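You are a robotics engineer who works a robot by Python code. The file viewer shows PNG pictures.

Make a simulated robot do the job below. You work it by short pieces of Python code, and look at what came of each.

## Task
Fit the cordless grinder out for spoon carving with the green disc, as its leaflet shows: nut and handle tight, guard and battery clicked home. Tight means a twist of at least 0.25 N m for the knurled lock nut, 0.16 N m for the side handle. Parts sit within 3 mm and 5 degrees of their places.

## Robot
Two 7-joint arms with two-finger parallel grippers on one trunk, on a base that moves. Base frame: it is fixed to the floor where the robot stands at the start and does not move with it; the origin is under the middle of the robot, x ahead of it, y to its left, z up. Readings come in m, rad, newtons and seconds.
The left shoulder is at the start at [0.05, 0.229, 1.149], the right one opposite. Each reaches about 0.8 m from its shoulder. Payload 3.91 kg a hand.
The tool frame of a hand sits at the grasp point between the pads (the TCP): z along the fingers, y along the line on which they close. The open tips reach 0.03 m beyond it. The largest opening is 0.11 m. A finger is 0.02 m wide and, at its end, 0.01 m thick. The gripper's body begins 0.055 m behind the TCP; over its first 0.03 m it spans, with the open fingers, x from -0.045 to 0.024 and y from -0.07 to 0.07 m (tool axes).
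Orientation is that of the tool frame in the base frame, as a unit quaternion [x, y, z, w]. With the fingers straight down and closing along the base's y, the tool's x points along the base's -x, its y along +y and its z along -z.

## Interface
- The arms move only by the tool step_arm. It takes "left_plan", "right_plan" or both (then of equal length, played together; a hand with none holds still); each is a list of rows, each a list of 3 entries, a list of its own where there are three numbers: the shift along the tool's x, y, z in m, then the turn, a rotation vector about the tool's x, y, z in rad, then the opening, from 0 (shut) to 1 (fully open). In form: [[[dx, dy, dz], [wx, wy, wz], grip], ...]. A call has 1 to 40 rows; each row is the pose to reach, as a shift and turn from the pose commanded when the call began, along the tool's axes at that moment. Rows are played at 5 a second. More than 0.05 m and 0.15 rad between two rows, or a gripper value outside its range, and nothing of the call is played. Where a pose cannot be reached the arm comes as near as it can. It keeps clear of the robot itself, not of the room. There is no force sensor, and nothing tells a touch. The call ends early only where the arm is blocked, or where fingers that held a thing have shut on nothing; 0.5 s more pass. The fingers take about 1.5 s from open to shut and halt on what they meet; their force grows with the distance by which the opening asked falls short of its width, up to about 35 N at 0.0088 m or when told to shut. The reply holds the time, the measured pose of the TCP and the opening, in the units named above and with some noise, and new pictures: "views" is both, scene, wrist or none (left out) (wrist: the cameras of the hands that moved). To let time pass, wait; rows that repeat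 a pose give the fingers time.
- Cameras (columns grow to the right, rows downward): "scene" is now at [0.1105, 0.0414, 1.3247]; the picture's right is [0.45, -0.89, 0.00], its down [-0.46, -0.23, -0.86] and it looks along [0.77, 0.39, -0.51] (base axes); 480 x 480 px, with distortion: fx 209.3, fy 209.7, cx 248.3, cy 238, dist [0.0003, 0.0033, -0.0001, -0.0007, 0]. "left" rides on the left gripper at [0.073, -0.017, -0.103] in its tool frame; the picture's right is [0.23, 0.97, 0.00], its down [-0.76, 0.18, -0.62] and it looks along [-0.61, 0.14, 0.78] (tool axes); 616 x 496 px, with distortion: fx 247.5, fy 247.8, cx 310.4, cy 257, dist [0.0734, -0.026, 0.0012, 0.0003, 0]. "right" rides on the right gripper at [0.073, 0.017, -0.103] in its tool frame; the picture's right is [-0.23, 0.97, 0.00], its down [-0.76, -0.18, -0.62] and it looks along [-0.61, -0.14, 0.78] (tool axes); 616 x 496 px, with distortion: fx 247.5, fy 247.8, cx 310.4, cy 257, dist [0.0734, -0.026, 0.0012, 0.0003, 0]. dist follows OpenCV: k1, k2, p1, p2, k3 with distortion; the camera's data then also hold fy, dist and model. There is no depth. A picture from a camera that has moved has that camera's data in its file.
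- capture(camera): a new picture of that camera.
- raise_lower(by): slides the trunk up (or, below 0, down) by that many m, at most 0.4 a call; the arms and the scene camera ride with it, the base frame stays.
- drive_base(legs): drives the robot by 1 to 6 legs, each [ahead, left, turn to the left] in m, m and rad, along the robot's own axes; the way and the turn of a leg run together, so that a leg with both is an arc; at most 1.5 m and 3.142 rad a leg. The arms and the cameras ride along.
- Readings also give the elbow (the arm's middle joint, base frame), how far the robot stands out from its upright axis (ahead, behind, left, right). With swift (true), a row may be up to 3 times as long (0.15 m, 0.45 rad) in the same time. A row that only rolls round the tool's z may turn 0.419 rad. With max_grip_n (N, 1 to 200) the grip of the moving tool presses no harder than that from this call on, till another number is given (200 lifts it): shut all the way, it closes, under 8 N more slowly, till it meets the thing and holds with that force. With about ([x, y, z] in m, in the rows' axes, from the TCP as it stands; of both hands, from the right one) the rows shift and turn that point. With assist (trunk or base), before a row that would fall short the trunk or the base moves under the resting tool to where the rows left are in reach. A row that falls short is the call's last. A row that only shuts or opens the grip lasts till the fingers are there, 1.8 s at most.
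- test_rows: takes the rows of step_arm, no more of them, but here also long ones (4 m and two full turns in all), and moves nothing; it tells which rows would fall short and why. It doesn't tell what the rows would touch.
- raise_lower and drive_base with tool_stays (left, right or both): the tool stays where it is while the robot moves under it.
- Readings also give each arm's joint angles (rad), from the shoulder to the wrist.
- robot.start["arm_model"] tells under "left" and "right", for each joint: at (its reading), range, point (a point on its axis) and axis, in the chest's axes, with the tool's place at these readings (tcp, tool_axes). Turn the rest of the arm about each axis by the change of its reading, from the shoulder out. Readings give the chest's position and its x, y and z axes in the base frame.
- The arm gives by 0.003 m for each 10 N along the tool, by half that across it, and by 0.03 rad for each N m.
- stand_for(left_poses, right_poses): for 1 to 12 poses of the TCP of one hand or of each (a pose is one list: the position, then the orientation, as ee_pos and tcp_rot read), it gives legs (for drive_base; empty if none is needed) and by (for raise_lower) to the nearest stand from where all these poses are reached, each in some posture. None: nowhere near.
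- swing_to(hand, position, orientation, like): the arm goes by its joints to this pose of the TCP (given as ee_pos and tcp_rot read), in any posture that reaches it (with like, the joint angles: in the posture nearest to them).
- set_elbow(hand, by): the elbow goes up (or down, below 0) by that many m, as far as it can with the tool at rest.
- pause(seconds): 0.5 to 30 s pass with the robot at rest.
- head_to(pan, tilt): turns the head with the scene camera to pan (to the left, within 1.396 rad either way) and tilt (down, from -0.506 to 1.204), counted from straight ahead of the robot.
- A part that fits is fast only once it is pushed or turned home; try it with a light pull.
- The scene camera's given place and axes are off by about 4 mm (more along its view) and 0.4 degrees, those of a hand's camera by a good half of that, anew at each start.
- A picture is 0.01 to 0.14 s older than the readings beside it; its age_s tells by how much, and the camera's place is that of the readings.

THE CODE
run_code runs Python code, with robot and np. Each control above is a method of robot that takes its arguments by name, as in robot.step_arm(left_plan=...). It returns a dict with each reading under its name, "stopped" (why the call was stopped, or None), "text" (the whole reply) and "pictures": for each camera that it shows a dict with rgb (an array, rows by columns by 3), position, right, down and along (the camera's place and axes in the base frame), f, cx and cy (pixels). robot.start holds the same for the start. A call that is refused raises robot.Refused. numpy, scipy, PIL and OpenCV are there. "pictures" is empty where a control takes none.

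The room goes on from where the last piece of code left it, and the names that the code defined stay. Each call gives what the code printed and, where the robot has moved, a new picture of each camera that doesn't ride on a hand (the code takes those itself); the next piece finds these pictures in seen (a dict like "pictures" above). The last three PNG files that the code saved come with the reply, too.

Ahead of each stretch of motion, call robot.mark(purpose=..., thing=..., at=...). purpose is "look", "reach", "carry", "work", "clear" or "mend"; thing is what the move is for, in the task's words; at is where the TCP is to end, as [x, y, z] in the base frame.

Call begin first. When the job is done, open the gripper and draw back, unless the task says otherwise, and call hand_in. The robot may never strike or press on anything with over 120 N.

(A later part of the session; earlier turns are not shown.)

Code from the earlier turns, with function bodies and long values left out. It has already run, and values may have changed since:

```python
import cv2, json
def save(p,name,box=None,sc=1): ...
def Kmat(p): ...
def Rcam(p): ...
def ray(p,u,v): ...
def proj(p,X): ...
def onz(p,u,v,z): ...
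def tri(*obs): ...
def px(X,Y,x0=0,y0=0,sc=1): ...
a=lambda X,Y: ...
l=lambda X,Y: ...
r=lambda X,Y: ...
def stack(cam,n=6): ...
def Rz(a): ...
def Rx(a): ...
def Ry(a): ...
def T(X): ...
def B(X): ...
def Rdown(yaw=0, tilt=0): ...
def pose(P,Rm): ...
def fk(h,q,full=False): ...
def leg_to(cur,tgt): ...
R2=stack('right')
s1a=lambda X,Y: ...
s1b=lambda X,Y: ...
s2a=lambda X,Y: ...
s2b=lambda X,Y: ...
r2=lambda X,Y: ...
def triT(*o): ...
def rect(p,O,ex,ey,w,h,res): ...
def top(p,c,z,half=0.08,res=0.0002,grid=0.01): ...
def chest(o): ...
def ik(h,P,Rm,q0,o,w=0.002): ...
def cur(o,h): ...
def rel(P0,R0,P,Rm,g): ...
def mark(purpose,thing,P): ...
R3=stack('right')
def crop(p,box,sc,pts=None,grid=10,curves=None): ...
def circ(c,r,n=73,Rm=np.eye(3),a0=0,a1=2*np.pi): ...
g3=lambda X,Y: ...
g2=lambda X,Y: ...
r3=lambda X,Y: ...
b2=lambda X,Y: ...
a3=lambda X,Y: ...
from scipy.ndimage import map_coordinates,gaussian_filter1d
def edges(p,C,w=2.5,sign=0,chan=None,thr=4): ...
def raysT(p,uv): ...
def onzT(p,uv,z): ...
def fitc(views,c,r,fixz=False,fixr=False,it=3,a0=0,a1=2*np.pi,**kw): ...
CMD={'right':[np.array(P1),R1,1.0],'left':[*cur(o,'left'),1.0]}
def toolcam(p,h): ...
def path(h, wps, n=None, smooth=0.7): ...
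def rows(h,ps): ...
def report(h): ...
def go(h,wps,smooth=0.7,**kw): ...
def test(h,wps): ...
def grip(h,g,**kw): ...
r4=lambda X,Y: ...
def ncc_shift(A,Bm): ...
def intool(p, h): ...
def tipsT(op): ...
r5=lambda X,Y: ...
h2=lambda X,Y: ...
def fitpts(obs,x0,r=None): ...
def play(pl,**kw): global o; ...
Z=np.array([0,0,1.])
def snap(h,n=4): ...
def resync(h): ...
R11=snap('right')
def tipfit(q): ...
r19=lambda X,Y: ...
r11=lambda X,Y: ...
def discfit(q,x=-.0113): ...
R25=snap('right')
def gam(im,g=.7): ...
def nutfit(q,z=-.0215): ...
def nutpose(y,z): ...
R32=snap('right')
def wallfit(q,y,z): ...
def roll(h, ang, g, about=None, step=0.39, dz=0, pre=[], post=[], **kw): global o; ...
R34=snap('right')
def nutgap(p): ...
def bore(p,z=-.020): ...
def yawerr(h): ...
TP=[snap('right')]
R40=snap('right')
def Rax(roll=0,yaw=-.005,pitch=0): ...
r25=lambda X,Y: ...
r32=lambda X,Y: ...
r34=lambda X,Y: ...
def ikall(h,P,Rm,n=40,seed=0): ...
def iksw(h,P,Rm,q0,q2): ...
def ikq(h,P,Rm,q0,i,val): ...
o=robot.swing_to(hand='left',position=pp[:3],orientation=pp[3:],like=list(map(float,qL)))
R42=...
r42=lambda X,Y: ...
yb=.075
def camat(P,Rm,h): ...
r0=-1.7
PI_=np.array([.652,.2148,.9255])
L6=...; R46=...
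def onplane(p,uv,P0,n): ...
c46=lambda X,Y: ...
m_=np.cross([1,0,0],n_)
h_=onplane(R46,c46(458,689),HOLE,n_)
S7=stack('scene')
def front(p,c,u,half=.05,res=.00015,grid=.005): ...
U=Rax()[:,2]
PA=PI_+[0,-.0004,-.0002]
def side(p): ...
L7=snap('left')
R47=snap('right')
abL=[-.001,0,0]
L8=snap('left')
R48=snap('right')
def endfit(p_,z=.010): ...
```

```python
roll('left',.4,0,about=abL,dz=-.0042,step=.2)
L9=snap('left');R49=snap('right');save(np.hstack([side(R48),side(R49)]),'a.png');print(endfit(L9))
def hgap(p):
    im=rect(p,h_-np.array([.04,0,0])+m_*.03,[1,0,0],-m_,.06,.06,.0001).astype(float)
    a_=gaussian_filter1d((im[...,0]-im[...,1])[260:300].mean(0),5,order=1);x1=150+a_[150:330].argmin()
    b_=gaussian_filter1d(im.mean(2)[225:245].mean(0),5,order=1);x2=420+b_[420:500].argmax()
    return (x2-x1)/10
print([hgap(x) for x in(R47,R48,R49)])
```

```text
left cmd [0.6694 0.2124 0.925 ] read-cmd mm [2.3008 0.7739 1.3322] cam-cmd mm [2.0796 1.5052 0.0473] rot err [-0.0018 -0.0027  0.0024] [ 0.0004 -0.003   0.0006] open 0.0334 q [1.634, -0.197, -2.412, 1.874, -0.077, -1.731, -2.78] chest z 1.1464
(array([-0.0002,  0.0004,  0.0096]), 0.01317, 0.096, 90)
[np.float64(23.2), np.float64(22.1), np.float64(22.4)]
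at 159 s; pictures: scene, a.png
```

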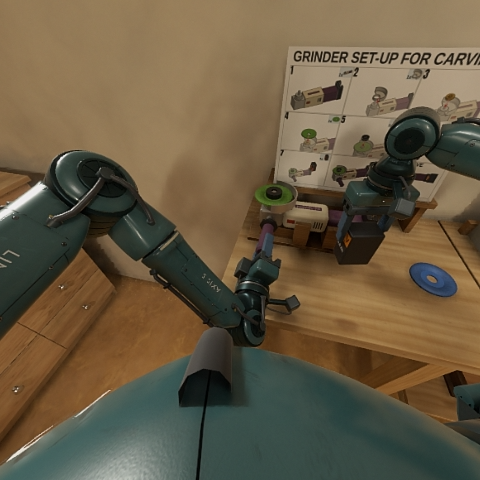

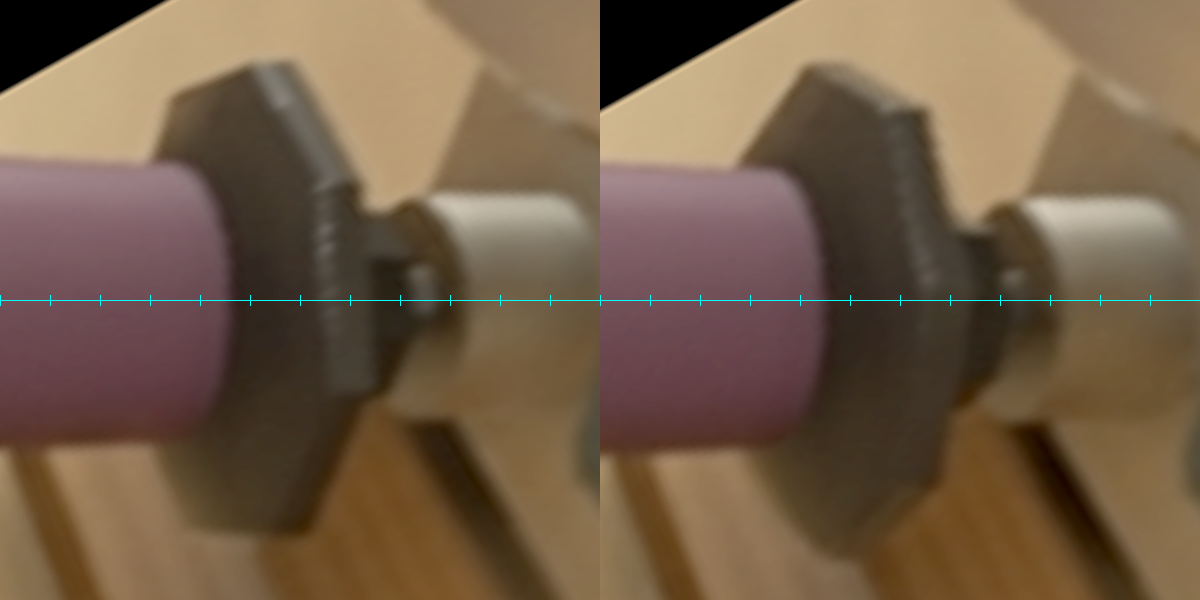

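```python
GO=.046/.11
play({'left':[(np.array([.6712,.2136,.9254]),CMD['left'][1],GO)]*2})
L10=snap('left');c=endfit(L10);print(c)
if np.linalg.norm(c[0][:2])<.003:
    roll('left',-3.75,GO)
    L11=snap('left');c=endfit(L11);print(c)
    roll('left',3.75,0,pre=[0],dz=.0008,max_grip_n=20)
    L12=snap('left');HP=[R49,snap('right')];print(endfit(L12),hgap(HP[-1]),yawerr('left'))
    save(np.hstack([side(x) for x in HP[-2:]]),'a.png')
    save(np.hstack([gam(top(intool(p_,'left'),[0,0],-.085,half=.045,res=.0002,grid=.005)) for p_ in(L10,L11,L12)]),'b.png')
else: save(L10,'a.png',sc=2)
```

```text
left cmd [0.6712 0.2136 0.9254] read-cmd mm [-0.057  0.087 -0.3  ] cam-cmd mm [-0.8513 -1.1358 -0.1765] rot err [ 0.0007 -0.004   0.0008] [ 0.001  -0.0037  0.0023] open 0.046 q [1.63, -0.201, -2.414, 1.873, -0.077, -1.733, -2.78] chest z 1.1464
(array([ 0.0005, -0.0007,  0.0088]), 0.01317, 0.106, 86)
left cmd [0.6712 0.2136 0.9254] read-cmd mm [ 0.0282  0.268  -0.1   ] cam-cmd mm [-0.2392  0.4724 -0.7903] rot err [-0.0046  0.0019  0.0001] [-0.0013  0.0044 -0.0004] open 0.046 q [0.738, 0.227, -1.55, 1.876, -0.799, -1.258, 0.054] chest z 1.1465
(array([0.0005, 0.0011, 0.0099]), 0.01317, 0.136, 78)
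left cmd [0.672  0.2136 0.9254] read-cmd mm [ 0.9367 -0.0902 -0.2   ] cam-cmd mm [-0.0661 -0.9288 -0.5011] rot err [ 0.0065 -0.0068 -0.0014] [ 0.0065 -0.0044 -0.0015] open 0.034 q [1.618, -0.178, -2.398, 1.871, -0.101, -1.724, -2.81] chest z 1.1437
(array([0.0005, 0.0004, 0.0093]), 0.01317, 0.096, 87) 21.6 (np.float64(0.00654784307253237), np.float64(0.006524984553727492))
at 166 s; pictures: scene, a.png, b.png
```

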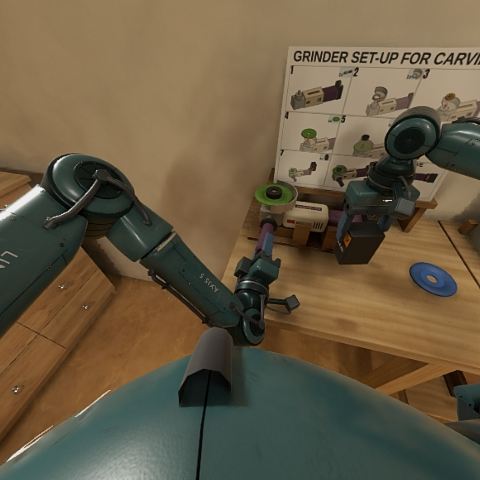

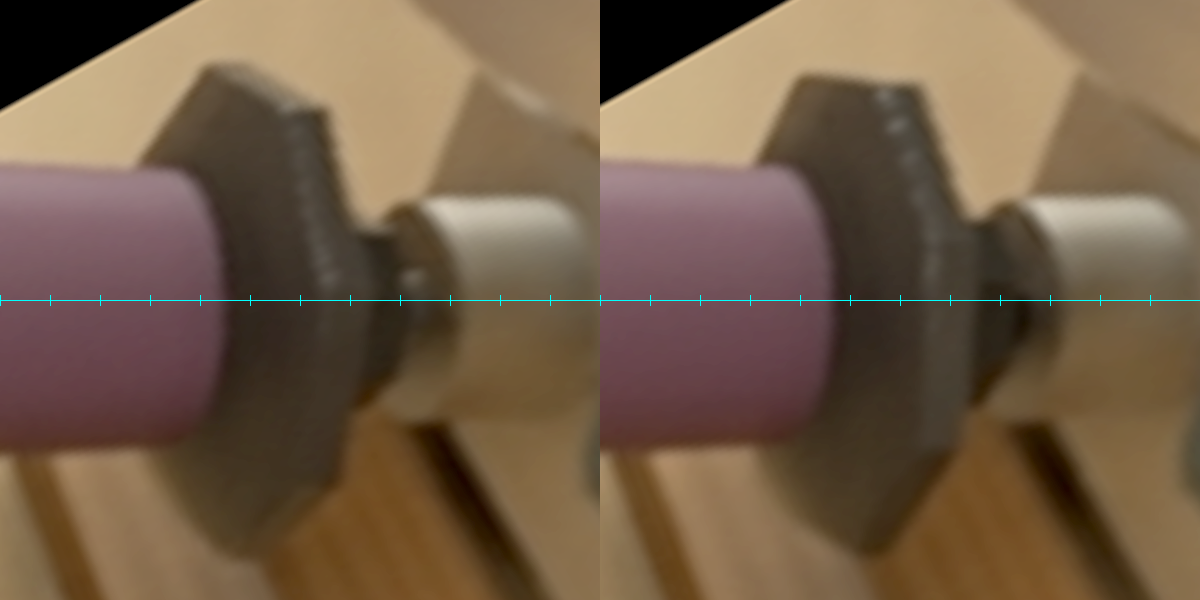

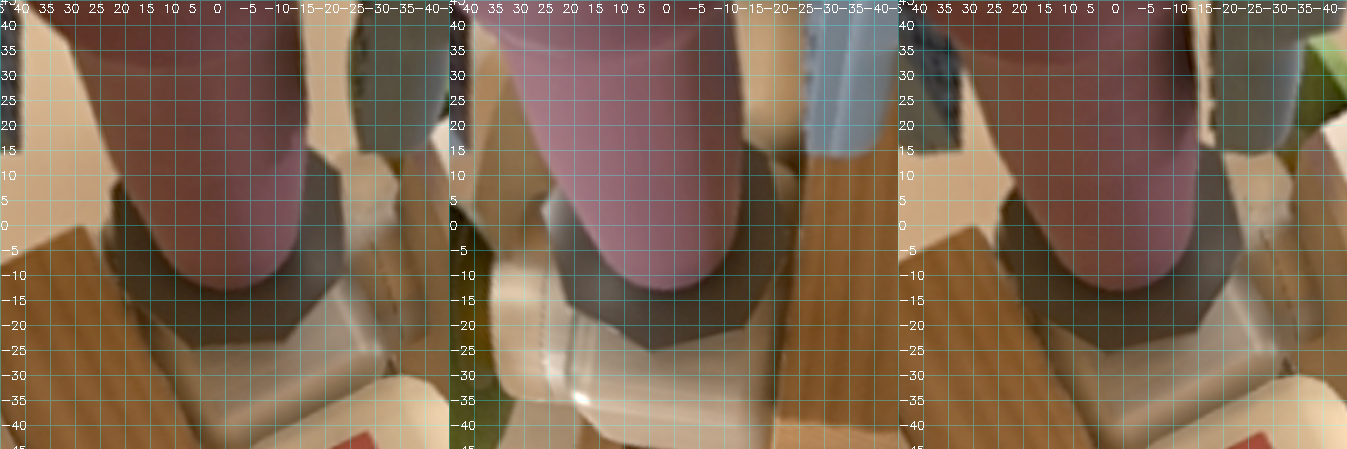

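```python
from scipy.optimize import minimize
def octang(p):
    im=top(intool(p,'left'),[0,0],-.085,half=.035,res=.0002,grid=0).astype(np.float32);g=cv2.GaussianBlur(np.log(im.mean(2)+10),(0,0),2)
    best=[]
    th=np.radians(np.arange(95,266,2.));
    for a_ in np.radians(np.arange(0,45,1.)):
        rr=.0236/np.cos((th-a_+np.pi/8)%(np.pi/4)-np.pi/8);b=-9
        for cx in np.arange(-.002,.0021,.0005):
            for cy in np.arange(-.0015,.0021,.0005):
                f=lambda r:map_coordinates(g,[(.035-cx-r*np.cos(th))/.0002-.5,(.035-cy-r*np.sin(th))/.0002-.5],order=1)
                b=max(b,np.mean(np.abs(f(rr+.0005)-f(rr-.0005))))
        best.append(b)
    return int(np.argmax(best))
print([octang(x) for x in(L7,L8,L10,L11,L12)])
a_prev=octang(L12);LP=[L12]
def hstroke():
    global a_prev
    roll('left',-3.75,GO,pre=[GO])
    if o['stopped']: return True
    roll('left',3.75,0,pre=[0],dz=.0008)
    LP.append(snap('left'));HP.append(snap('right'));a_=octang(LP[-1]);da=(a_-a_prev+22.5)%45-22.5;a_prev=a_
    print(endfit(LP[-1]),'gap',hgap(HP[-1]),'lag',yawerr('left'),'oct',a_,da)
    return bool(o['stopped']) or np.mean(yawerr('left'))<-.005 or abs(abs(da)-10)>3.5
for k in range(3):
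    if hstroke(): break
save(np.hstack([side(x) for x in HP[-2:]]),'a.png')
save(np.hstack([gam(top(intool(p_,'left'),[0,0],-.085,half=.045,res=.0002,grid=.005)) for p_ in LP[-3:]]),'b.png')
```

```text
[5, 2, 3, 14, 15]
left cmd [0.672  0.2136 0.9254] read-cmd mm [ 0.0798  0.2027 -0.2   ] cam-cmd mm [-1.0031 -0.3975 -0.8512] rot err [0.0004 0.0019 0.0013] [ 0.0038  0.0024 -0.0007] open 0.0461 q [0.73, 0.225, -1.541, 1.876, -0.805, -1.253, 0.044] chest z 1.1451
left cmd [0.6728 0.2136 0.9254] read-cmd mm [-0.5657  1.2392 -0.4   ] cam-cmd mm [-1.3316 -0.8639 -0.2003] rot err [ 0.0048 -0.0054  0.0029] [ 0.0067 -0.0043  0.0026] open 0.0339 q [1.618, -0.18, -2.396, 1.871, -0.098, -1.728, -2.81] chest z 1.145
(array([-0.0002,  0.0004,  0.0083]), 0.01317, 0.083, 88) gap 21.0 lag (np.float64(0.006678128191171064), np.float64(0.004840696208516499)) oct 25 10.0
left cmd [0.6728 0.2136 0.9254] read-cmd mm [-0.9226 -0.6928 -0.3   ] cam-cmd mm [-0.4969 -0.0239 -2.062 ] rot err [-0.0069  0.0055 -0.0008] [-0.0039  0.0059  0.0007] open 0.0459 q [0.721, 0.222, -1.529, 1.874, -0.805, -1.244, 0.04] chest z 1.1437
left cmd [0.6736 0.2136 0.9254] read-cmd mm [-0.3173  0.4181  1.2   ] cam-cmd mm [-0.5437 -0.229  -0.7901] rot err [ 0.011  -0.0011  0.0012] [ 0.0091 -0.0018 -0.0011] open 0.0338 q [1.614, -0.171, -2.391, 1.871, -0.106, -1.719, -2.824] chest z 1.1442
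(array([-0.0005,  0.0004,  0.0091]), 0.01317, 0.101, 87) gap 20.0 lag (np.float64(0.009089994938406924), np.float64(0.011017976334082092)) oct 32 7.0
left cmd [0.6736 0.2136 0.9254] read-cmd mm [-1.7546 -1.2264 -0.9   ] cam-cmd mm [-1.2384  0.4611 -0.9946] rot err [-0.0066  0.0027  0.0045] [-0.0054  0.0033  0.0019] open 0.0462 q [0.726, 0.22, -1.536, 1.869, -0.808, -1.251, 0.049] chest z 1.1447
left cmd [0.6744 0.2136 0.9254] read-cmd mm [0.0909 0.4059 1.    ] cam-cmd mm [-1.3285  0.6868 -0.5594] rot err [ 0.0091 -0.0039  0.0013] [ 0.0093 -0.0038  0.0029] open 0.0342 q [1.62, -0.173, -2.388, 1.871, -0.099, -1.719, -2.82] chest z 1.1434
(array([-0.0001,  0.0004,  0.0087]), 0.01317, 0.132, 89) gap 19.2 lag (np.float64(0.009327618223804526), np.float64(0.009153889914535356)) oct 40 8.0
at 186 s; pictures: scene, a.png, b.png
```

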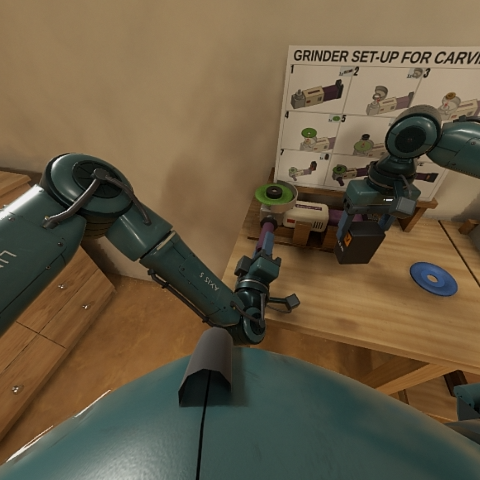

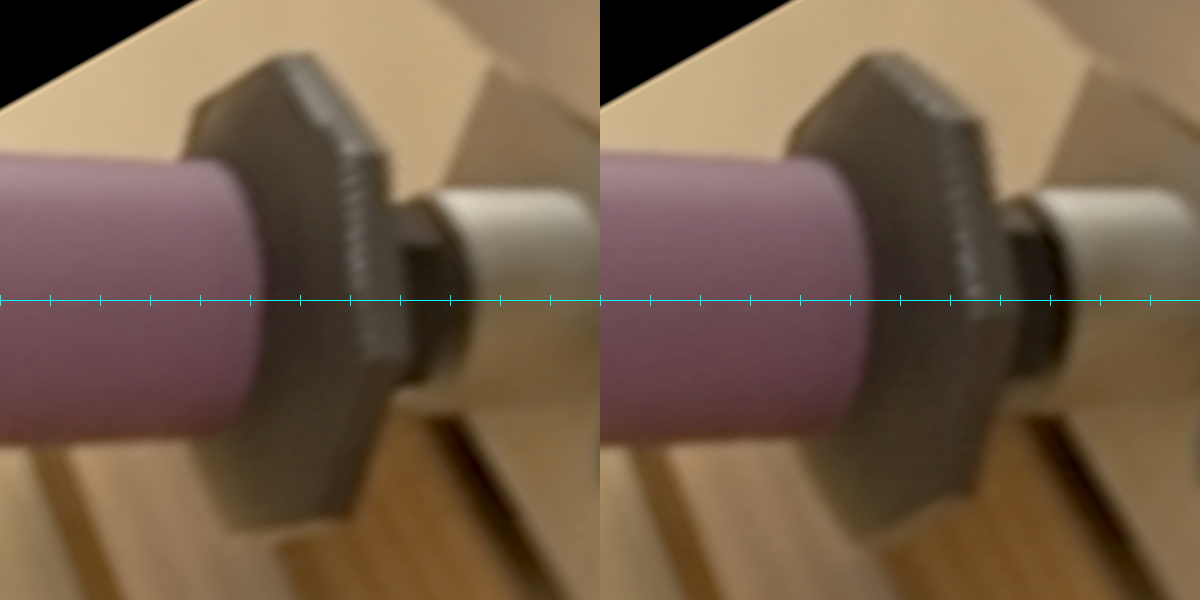

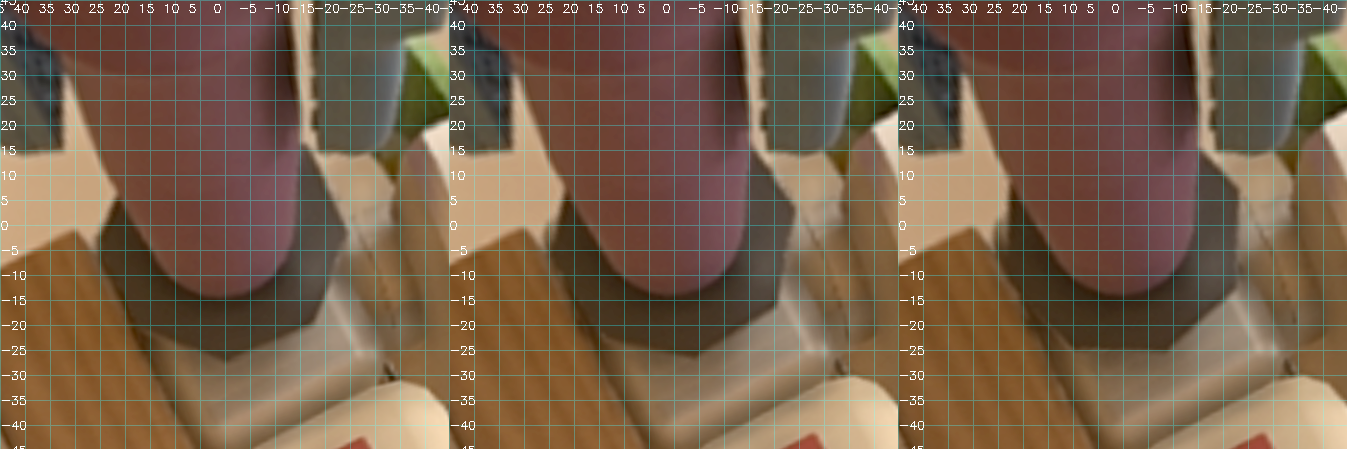

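```python
roll('left',-3.75,GO,pre=[GO])
LP.append(snap('left'));a0_=octang(LP[-1]);print('oct',a0_);rl=-1.7
for k in range(3):
    roll('left',1.25,0,pre=[0] if k==0 else [],dz=.00027);rl+=1.25
    LP.append(snap('left'));HP.append(snap('right'));a_=octang(LP[-1]);da=(a_-a0_+22.5)%45-22.5
    print('gap',hgap(HP[-1]),'lag',yawerr('left'),'oct',a_,da)
    if o['stopped'] or np.mean(yawerr('left'))<-.008 or abs(da)>4: break
save(np.hstack([side(x) for x in HP[-2:]]),'a.png')
save(np.hstack([gam(top(intool(p_,'left'),[0,0],-.085,half=.045,res=.0002,grid=.005)) for p_ in LP[-3:]]),'b.png')
```

```text
left cmd [0.6744 0.2136 0.9254] read-cmd mm [ 1.416  -0.7706 -0.8   ] cam-cmd mm [ 0.0698  0.4177 -1.4117] rot err [-0.0003  0.0029 -0.0019] [-0.001   0.0034  0.0008] open 0.0462 q [0.714, 0.22, -1.52, 1.866, -0.812, -1.234, 0.037] chest z 1.1443
oct 8
left cmd [0.6747 0.2136 0.9254] read-cmd mm [-1.5098 -0.0716  0.6   ] cam-cmd mm [-1.0972  0.1066  0.5085] rot err [ 0.0043 -0.0003  0.0023] [0.0047 0.0003 0.0068] open 0.0342 q [1.014, 0.188, -1.813, 1.864, -0.648, -1.443, -0.986] chest z 1.1447
gap 18.8 lag (np.float64(0.004694546442139805), np.float64(0.004257785458264772)) oct 9 1.0
left cmd [0.6749 0.2136 0.9254] read-cmd mm [-1.5668  0.3822  0.7   ] cam-cmd mm [-1.0799  2.0183  0.1377] rot err [ 0.0092 -0.0035  0.0039] [ 0.0085 -0.0024  0.0025] open 0.034 q [1.318, 0.066, -2.108, 1.864, -0.422, -1.614, -1.95] chest z 1.1445
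gap 18.7 lag (np.float64(0.008490104769191877), np.float64(0.009203681841590818)) oct 5 -3.0
left cmd [0.6752 0.2136 0.9254] read-cmd mm [0.0047 0.0692 0.1   ] cam-cmd mm [-1.4699 -0.1639 -0.1566] rot err [ 0.0012 -0.0016 -0.0006] [ 0.0034 -0.0012 -0.0005] open 0.0344 q [1.599, -0.155, -2.377, 1.866, -0.124, -1.71, -2.838] chest z 1.1445
gap 18.4 lag (np.float64(0.0034215198898042503), np.float64(0.0012068808426631173)) oct 6 -2.0
at 194 s; pictures: scene, a.png, b.png
```

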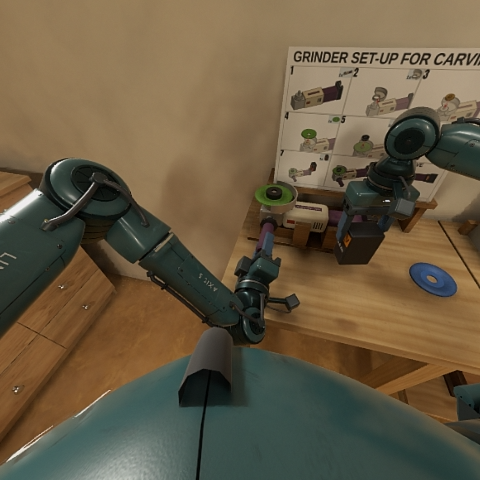

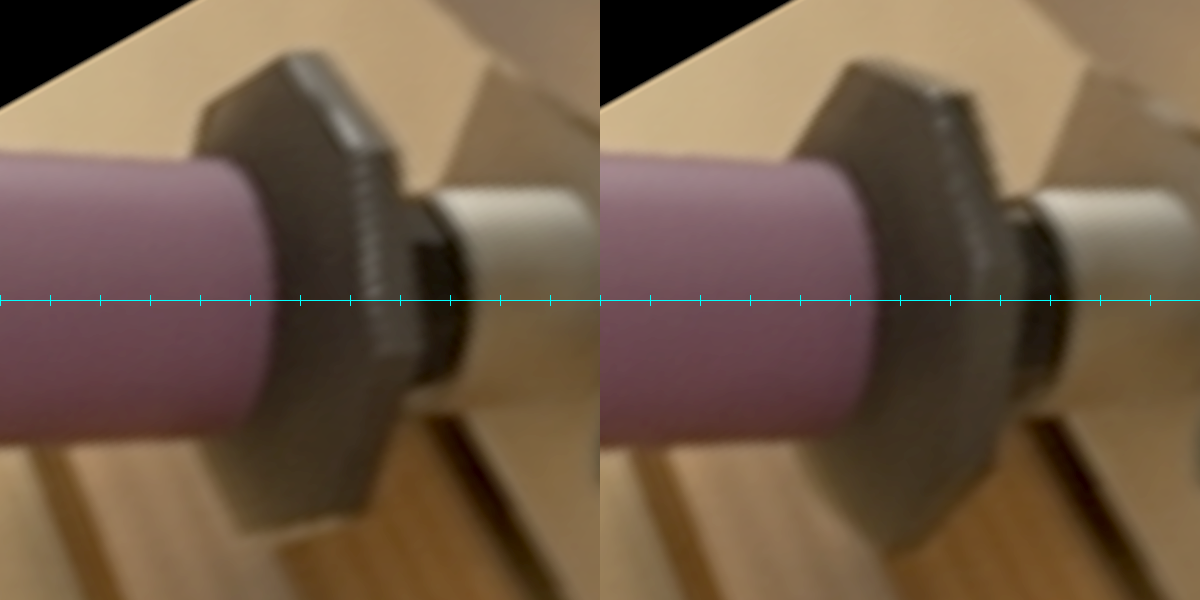

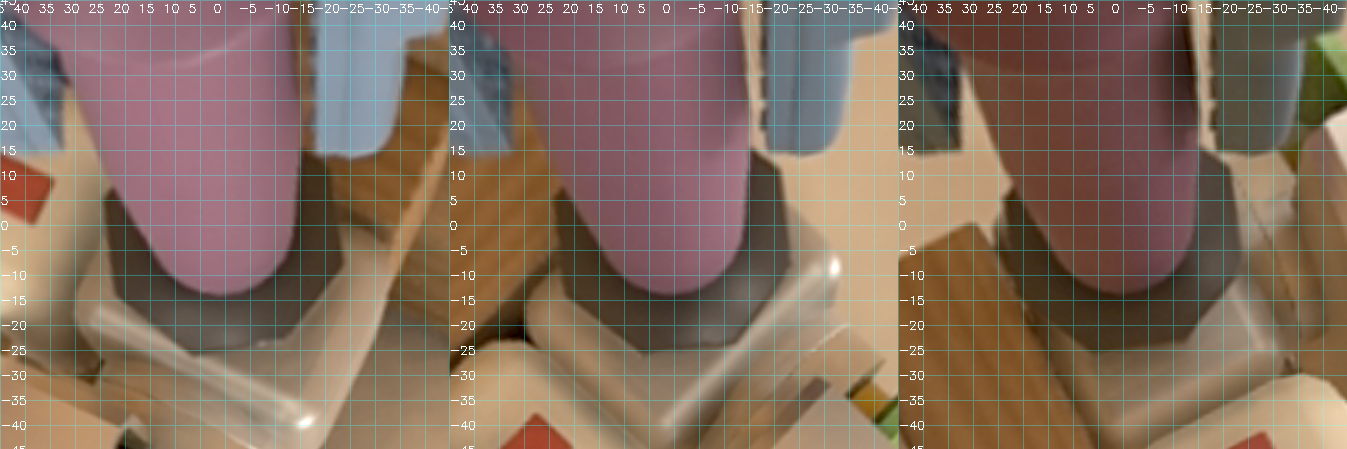

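```python
roll('left',-3.0,GO,pre=[GO])
LP.append(snap('left'));a0_=octang(LP[-1]);print('oct',a0_);rl=-.95
for k in range(5):
    roll('left',.6,0,pre=[0] if k==0 else [],dz=.00012,step=.3);rl+=.6
    LP.append(snap('left'));HP.append(snap('right'));a_=octang(LP[-1]);da=(a_-a0_+22.5)%45-22.5
    print('gap',hgap(HP[-1]),'lag',yawerr('left'),'oct',a_,da)
    if o['stopped'] or np.mean(yawerr('left'))<-.008 or abs(da)>4: break
save(np.hstack([side(x) for x in HP[-2:]]),'a.png')
save(np.hstack([gam(top(intool(p_,'left'),[0,0],-.085,half=.045,res=.0002,grid=.005)) for p_ in LP[-3:]]),'b.png')
```

```text
left cmd [0.6752 0.2136 0.9254] read-cmd mm [-0.2297 -1.3678 -1.2   ] cam-cmd mm [-1.0389 -0.2594 -0.7302] rot err [-0.0035  0.0045  0.0024] [-0.005   0.0024  0.0051] open 0.0461 q [0.876, 0.211, -1.679, 1.862, -0.728, -1.351, -0.588] chest z 1.1444
oct 13
left cmd [0.6753 0.2136 0.9254] read-cmd mm [-0.4454 -1.1011 -0.8   ] cam-cmd mm [-1.4314  0.6977 -1.3047] rot err [0.0047 0.0002 0.0065] [0.0034 0.0002 0.0063] open 0.0338 q [1.033, 0.183, -1.829, 1.864, -0.634, -1.456, -1.072] chest z 1.1438
gap 18.5 lag (np.float64(0.0034476095493826656), np.float64(0.004743912294647296)) oct 17 4.0
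left cmd [0.6754 0.2136 0.9254] read-cmd mm [-1.4861 -0.0039 -0.5   ] cam-cmd mm [-0.6937  0.4008  0.3504] rot err [-0.0003 -0.0002  0.0017] [-0.0005 -0.0028  0.0022] open 0.0338 q [1.18, 0.136, -1.972, 1.866, -0.534, -1.539, -1.534] chest z 1.1447
gap 18.3 lag (np.float64(-0.0004787672612100742), np.float64(-0.0002624253815902303)) oct 16 3.0
left cmd [0.6756 0.2136 0.9254] read-cmd mm [-1.5209  0.1776 -0.3   ] cam-cmd mm [-0.9899  0.0102  0.979 ] rot err [ 0.     -0.0036  0.0014] [ 0.0002 -0.0041 -0.0001] open 0.0338 q [1.318, 0.07, -2.105, 1.864, -0.426, -1.609, -1.993] chest z 1.1447
gap 18.3 lag (np.float64(0.00026534119226590615), np.float64(6.107197659251703e-05)) oct 15 2.0
left cmd [0.6757 0.2136 0.9254] read-cmd mm [-0.6509 -0.0668  0.8   ] cam-cmd mm [-2.2505  0.0072 -0.1121] rot err [-0.0084  0.0001  0.0034] [-0.0086 -0.0016  0.0032] open 0.0338 q [1.457, -0.033, -2.244, 1.861, -0.281, -1.674, -2.416] chest z 1.1468
gap 18.0 lag (np.float64(-0.008589113314145408), np.float64(-0.008371682503529602)) oct 15 2.0
at 202 s; pictures: scene, a.png, b.png
```

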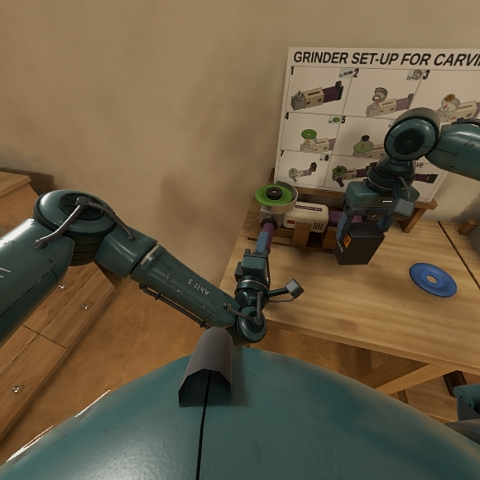

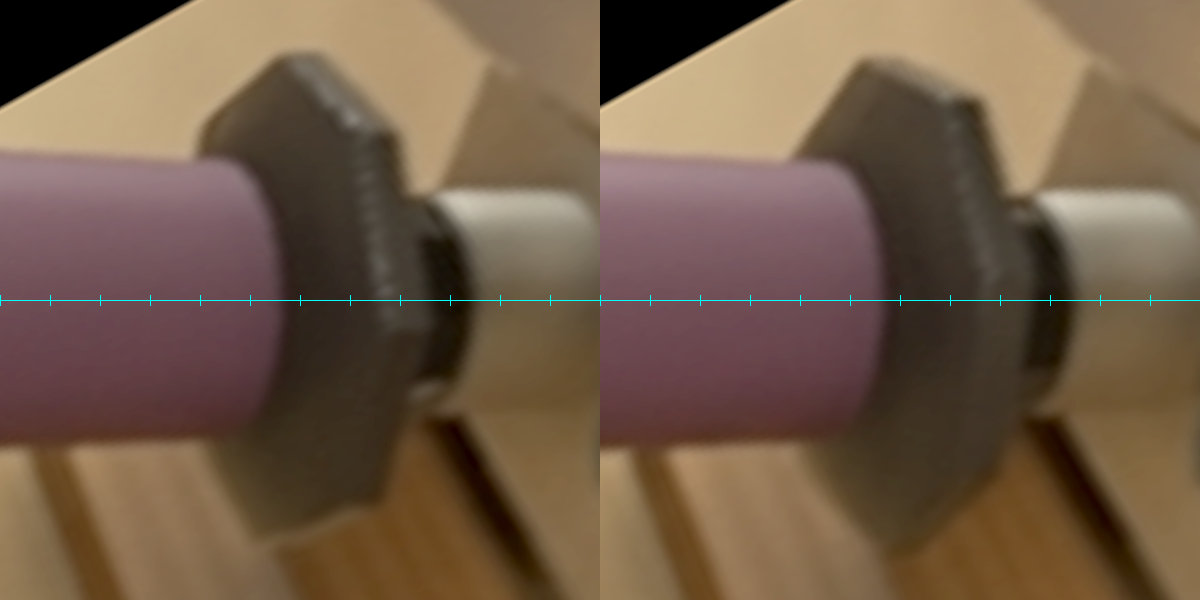

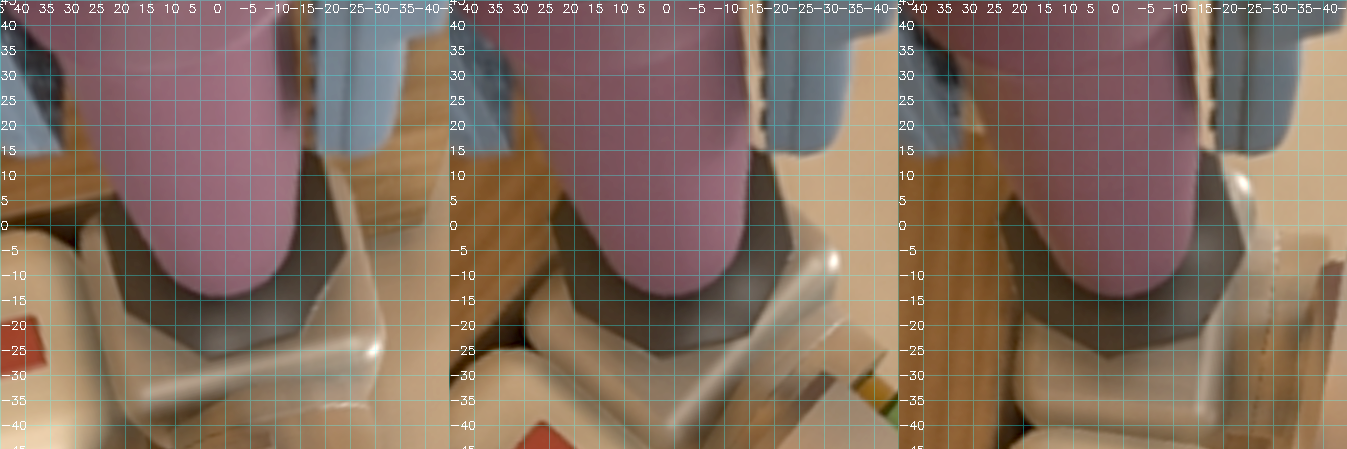

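```python
a0_=15
for k in range(5):
    roll('left',.1,0,post=[0],max_grip_n=26);rl+=.1
    LP.append(snap('left'));HP.append(snap('right'));a_=octang(LP[-1]);da=(a_-a0_+22.5)%45-22.5
    print('gap',hgap(HP[-1]),'lag',yawerr('left'),'oct',a_,da)
    if o['stopped'] or np.mean(yawerr('left'))<-.019 or abs(da)>5: break
save(np.hstack([side(x) for x in HP[-2:]]),'a.png')
save(np.hstack([gam(top(intool(p_,'left'),[0,0],-.085,half=.045,res=.0002,grid=.005)) for p_ in LP[-3:]]),'b.png')
```

```text
left cmd [0.6757 0.2136 0.9254] read-cmd mm [-0.603  -0.1998  0.7   ] cam-cmd mm [-0.98    0.5341  0.3779] rot err [-0.009  -0.0006 -0.0025] [-0.0065 -0.0015 -0.0043] open 0.0338 q [1.484, -0.049, -2.269, 1.862, -0.264, -1.674, -2.484] chest z 1.1468
gap 18.1 lag (np.float64(-0.006510096456222831), np.float64(-0.009035290176615038)) oct 16 1.0
left cmd [0.6757 0.2136 0.9254] read-cmd mm [-0.6509 -0.0668  0.7   ] cam-cmd mm [-0.8224  1.5826  0.4093] rot err [-0.0149 -0.001   0.0037] [-0.013  -0.0013  0.0037] open 0.0338 q [1.503, -0.068, -2.286, 1.861, -0.236, -1.686, -2.552] chest z 1.1469
gap 18.0 lag (np.float64(-0.012963717961506338), np.float64(-0.014869565901080394)) oct 15 0.0
left cmd [0.6757 0.2136 0.9254] read-cmd mm [-0.6189  0.4708  0.9   ] cam-cmd mm [-0.6382 -0.2281  0.6494] rot err [-0.0155 -0.0014  0.0018] [-0.015  -0.0018  0.0019] open 0.0343 q [1.525, -0.087, -2.309, 1.862, -0.211, -1.693, -2.62] chest z 1.1468
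gap 18.0 lag (np.float64(-0.015024078482192945), np.float64(-0.015459510695092708)) oct 19 4.0
left cmd [0.6757 0.2136 0.9254] read-cmd mm [-0.4594 -0.599   0.8   ] cam-cmd mm [-1.0511 -0.6876  1.857 ] rot err [-0.01   -0.0002  0.0025] [-0.0125  0.0019  0.0022] open 0.0343 q [1.55, -0.11, -2.328, 1.862, -0.178, -1.696, -2.695] chest z 1.1468
gap 17.9 lag (np.float64(-0.012467395096911764), np.float64(-0.009956033661979852)) oct 25 10.0
at 204 s; pictures: scene, a.png, b.png
```

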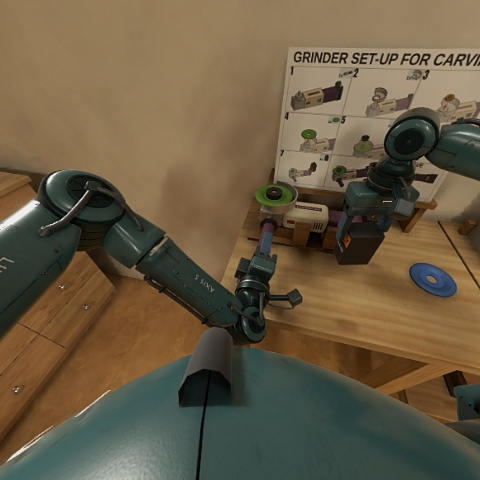

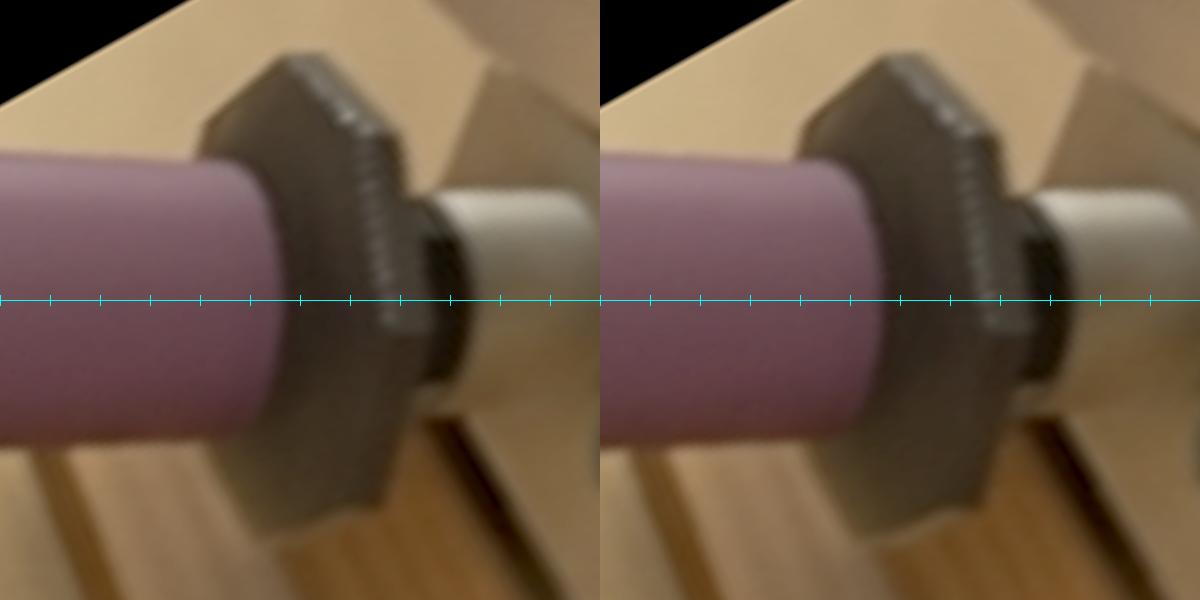

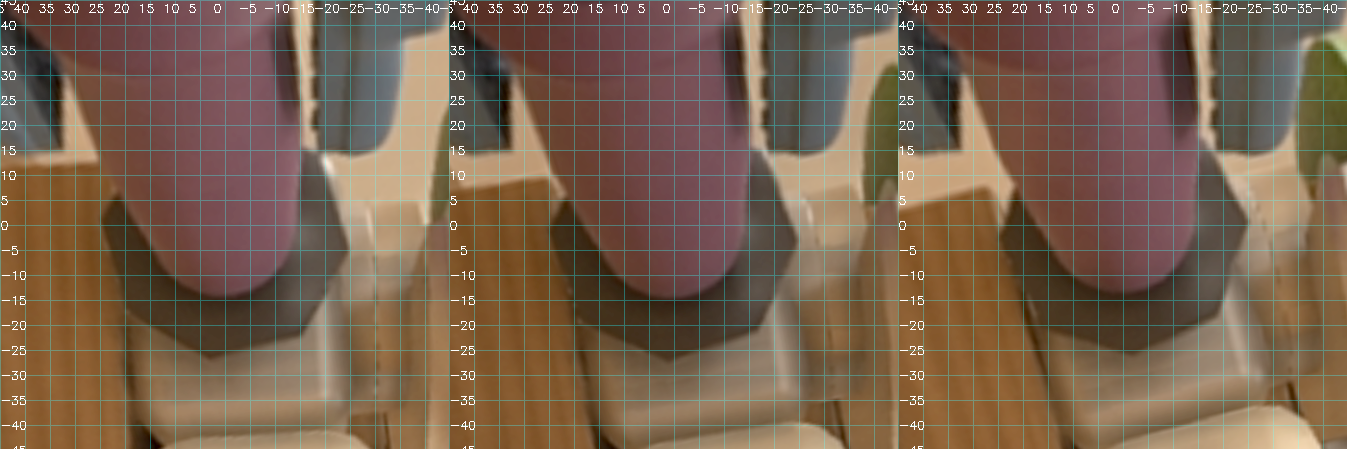

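```python
def fixR(p):
    # right hand camera with its mount bias removed, posed by the mean of command and readings
    Pc,Rc=toolcam(p,'right');q=dict(p)
    if 'o' in p: Pc=(Pc+cur(p['o'],'right')[0]-Z*.0007)/2
    q['position']=B(Pc+Rc@np.array([.0711,.0166,-.103]));return q
save(np.hstack([gam(top(fixR(p_),[.815,-.035],.98,half=.045,res=.0002,grid=.005),.5) for p_ in(R2,R11,TP[-1])]),'a.png')
save(np.hstack([gam(crop(R11,(0,180,90,280),7),.5),gam(crop(TP[-1],(0,235,110,335),7),.5)]),'b.png')
save(np.hstack([gam(crop(R42,(35,60,155,160),6)),gam(crop(R34,(100,165,190,265),6))]),'c.png')
```

```text
at 204 s; pictures: a.png, b.png, c.png
```

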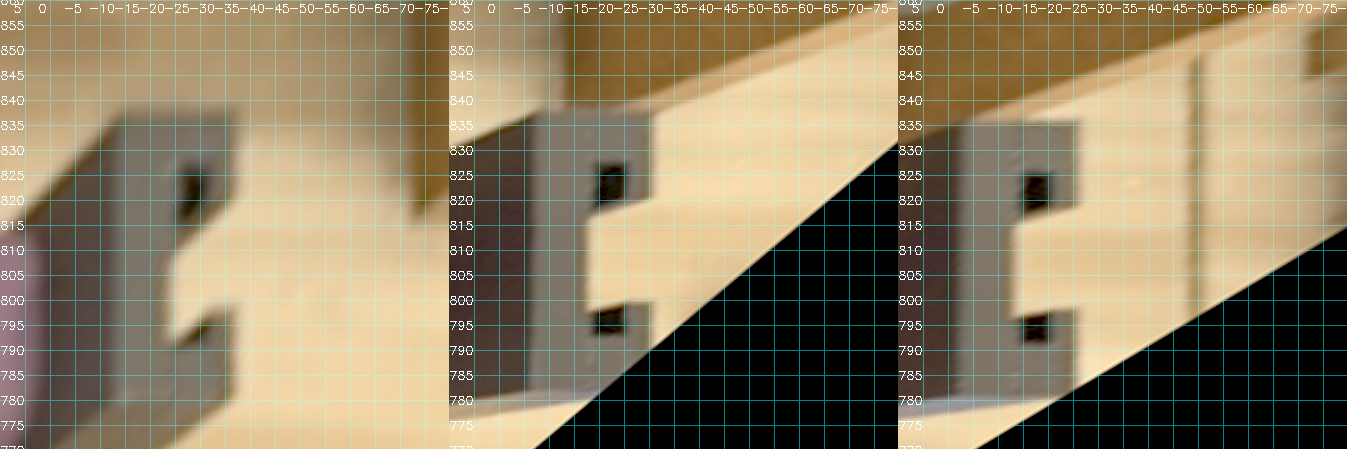

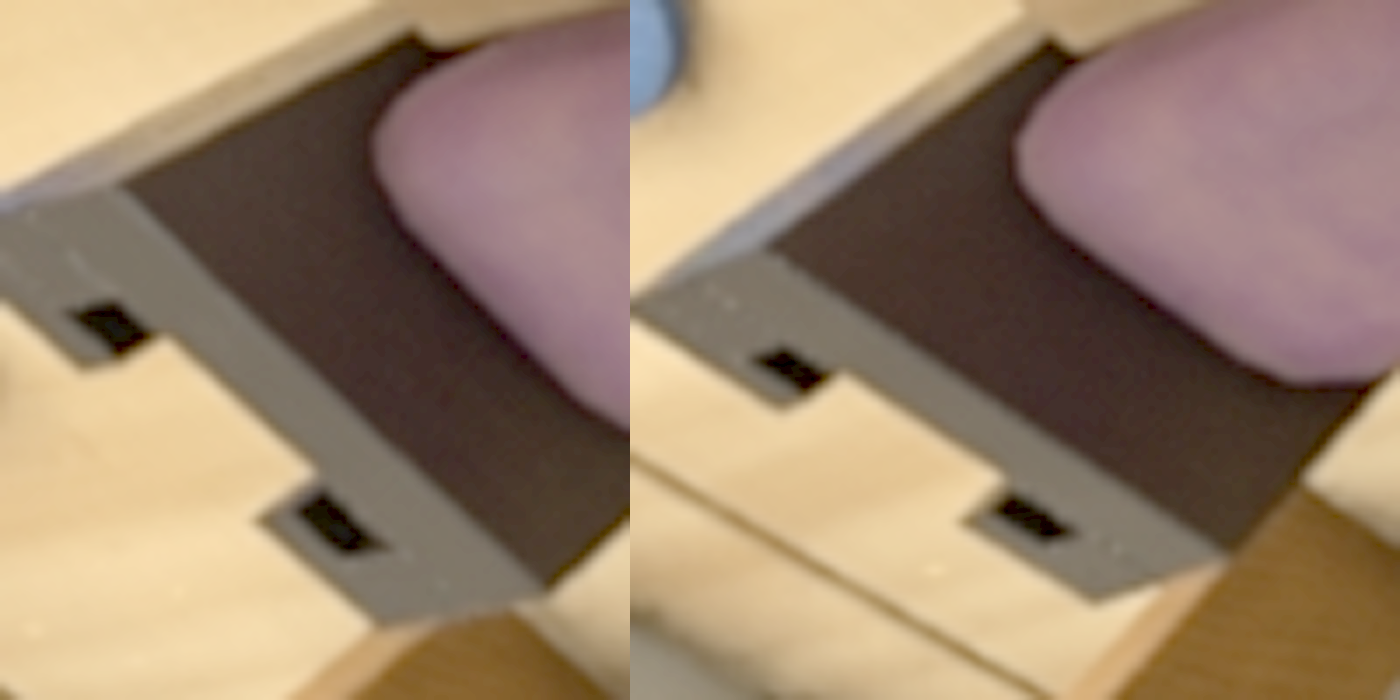

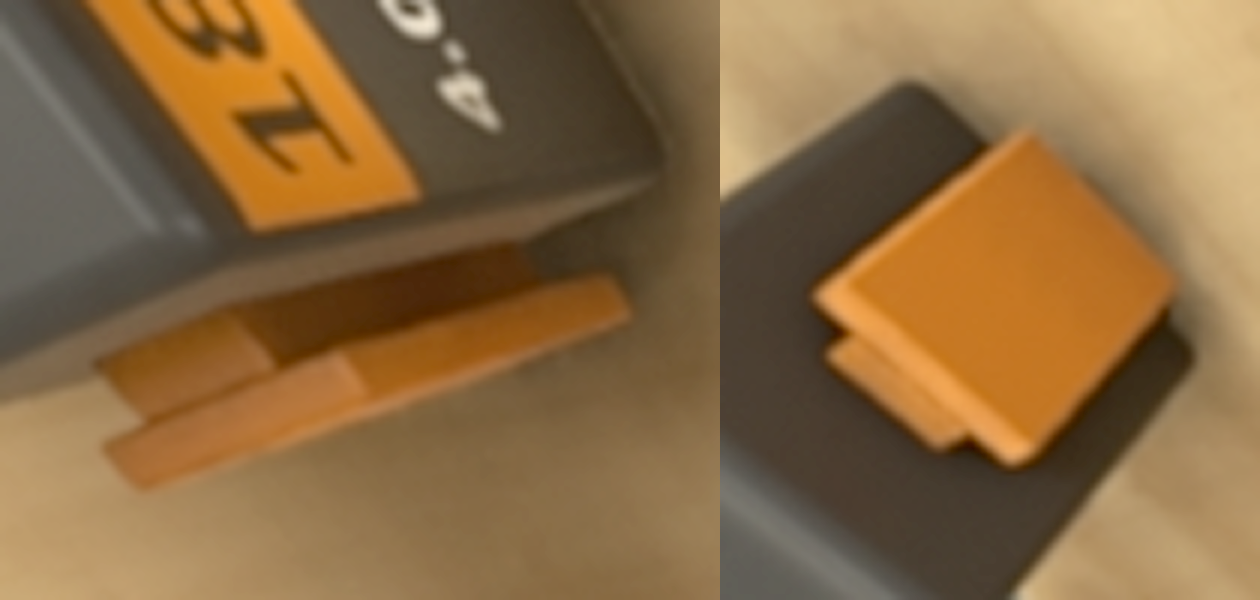

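```python
F2,F11,FT,F42,F34,F25,F32,F3,F40=[fixR(x) for x in(R2,R11,TP[-1],R42,R34,R25,R32,R3,R40)]
k42=lambda X,Y:(F42,*px(X,Y,35,60,6));k34=lambda X,Y:(F34,*px(X-720,Y,100,165,6));k3=lambda X,Y:(F3,*px(X,Y,130,150,3.6))
Pgb=np.array([.6113,.229,.937]);Hb=Rz(yb-.001)
for n,oo in dict(headTopFrontL=(k42(368,398),k34(845,290)),headTopFrontR=(k42(143,491),k34(1035,455)),headTopBackL=(k42(341,351),k34(812,297)),headTopBackR=(k42(101,446),k34(1008,467)),
   neckL=(k42(228,305),k34(825,355)),neckR=(k42(94,366),k34(938,451)),botFrontL=(k42(633,316),k34(1033,133)),botBackL=(k42(611,273),k34(1015,130))).items():
    X,e=triT(*oo);print(n,X,((X-Pgb)@Hb)*1e3,e*1e3)
k11=lambda X,Y:(F11,*px(X,Y,0,180,7));kT=lambda X,Y:(FT,*px(X-630,Y,0,235,7));k2=lambda X,Y:(F2,*px(X,Y,60,60,5))
print(triT(k11(384,627),kT(1097,604),k2(282,882)),triT(k11(254,520),kT(962,521),k2(262,831)),triT(k11(84,371),kT(783,409),k2(239,779)),triT(k11(548,590),kT(1228,553)))
save(np.hstack([gam(top(p_,[.815,-.035],.971,half=.04,res=.00018,grid=.005),.5) for p_ in(F2,F11,FT)]),'a.png')
save(np.hstack([gam(top(p_,[.625,.23],.914,half=.04,res=.00018,grid=.005),.5) for p_ in(F42,F34,F25)]),'b.png')
save(np.hstack([front(p_,[.23,.895],.641,half=.06,res=.00027) for p_ in(F34,F25,F32)]),'c.png')
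```

```text
headTopFrontL [0.6385 0.2484 0.9181] [ 28.5202  17.3101 -18.9499] [1.2632 1.2632]
headTopFrontR [0.6413 0.214  0.918 ] [ 28.7937 -17.1519 -18.9741] [1.5755 1.5755]
headTopBackL [0.6336 0.2495 0.9187] [ 23.7698  18.8112 -18.3264] [1.2886 1.2886]
headTopBackR [0.636  0.214  0.9186] [ 23.502  -16.7385 -18.3543] [1.5184 1.5184]
neckL [0.627  0.2412 0.9191] [ 16.5808  11.0088 -17.9474] [1.1297 1.1297]
neckR [0.6287 0.2211 0.9192] [ 16.7659  -9.2089 -17.8101] [1.4615 1.4615]
botFrontL [0.639  0.249  0.8603] [ 29.1074  17.9156 -76.7348] [1.0682 1.0682]
botBackL [0.6341 0.2495 0.8584] [ 24.28    18.7938 -78.5936] [0.0534 0.0534]
(array([ 0.8427, -0.0432,  0.9715]), array([0.0004, 0.0012, 0.0016])) (array([ 0.8243, -0.0442,  0.9705]), array([0.0005, 0.0007, 0.0002])) (array([ 0.8021, -0.042 ,  0.972 ]), array([0.0001, 0.0012, 0.0012])) (array([ 0.842 , -0.0207,  0.9696]), array([0.0006, 0.0006]))
at 204 s; pictures: a.png, b.png, c.png
```

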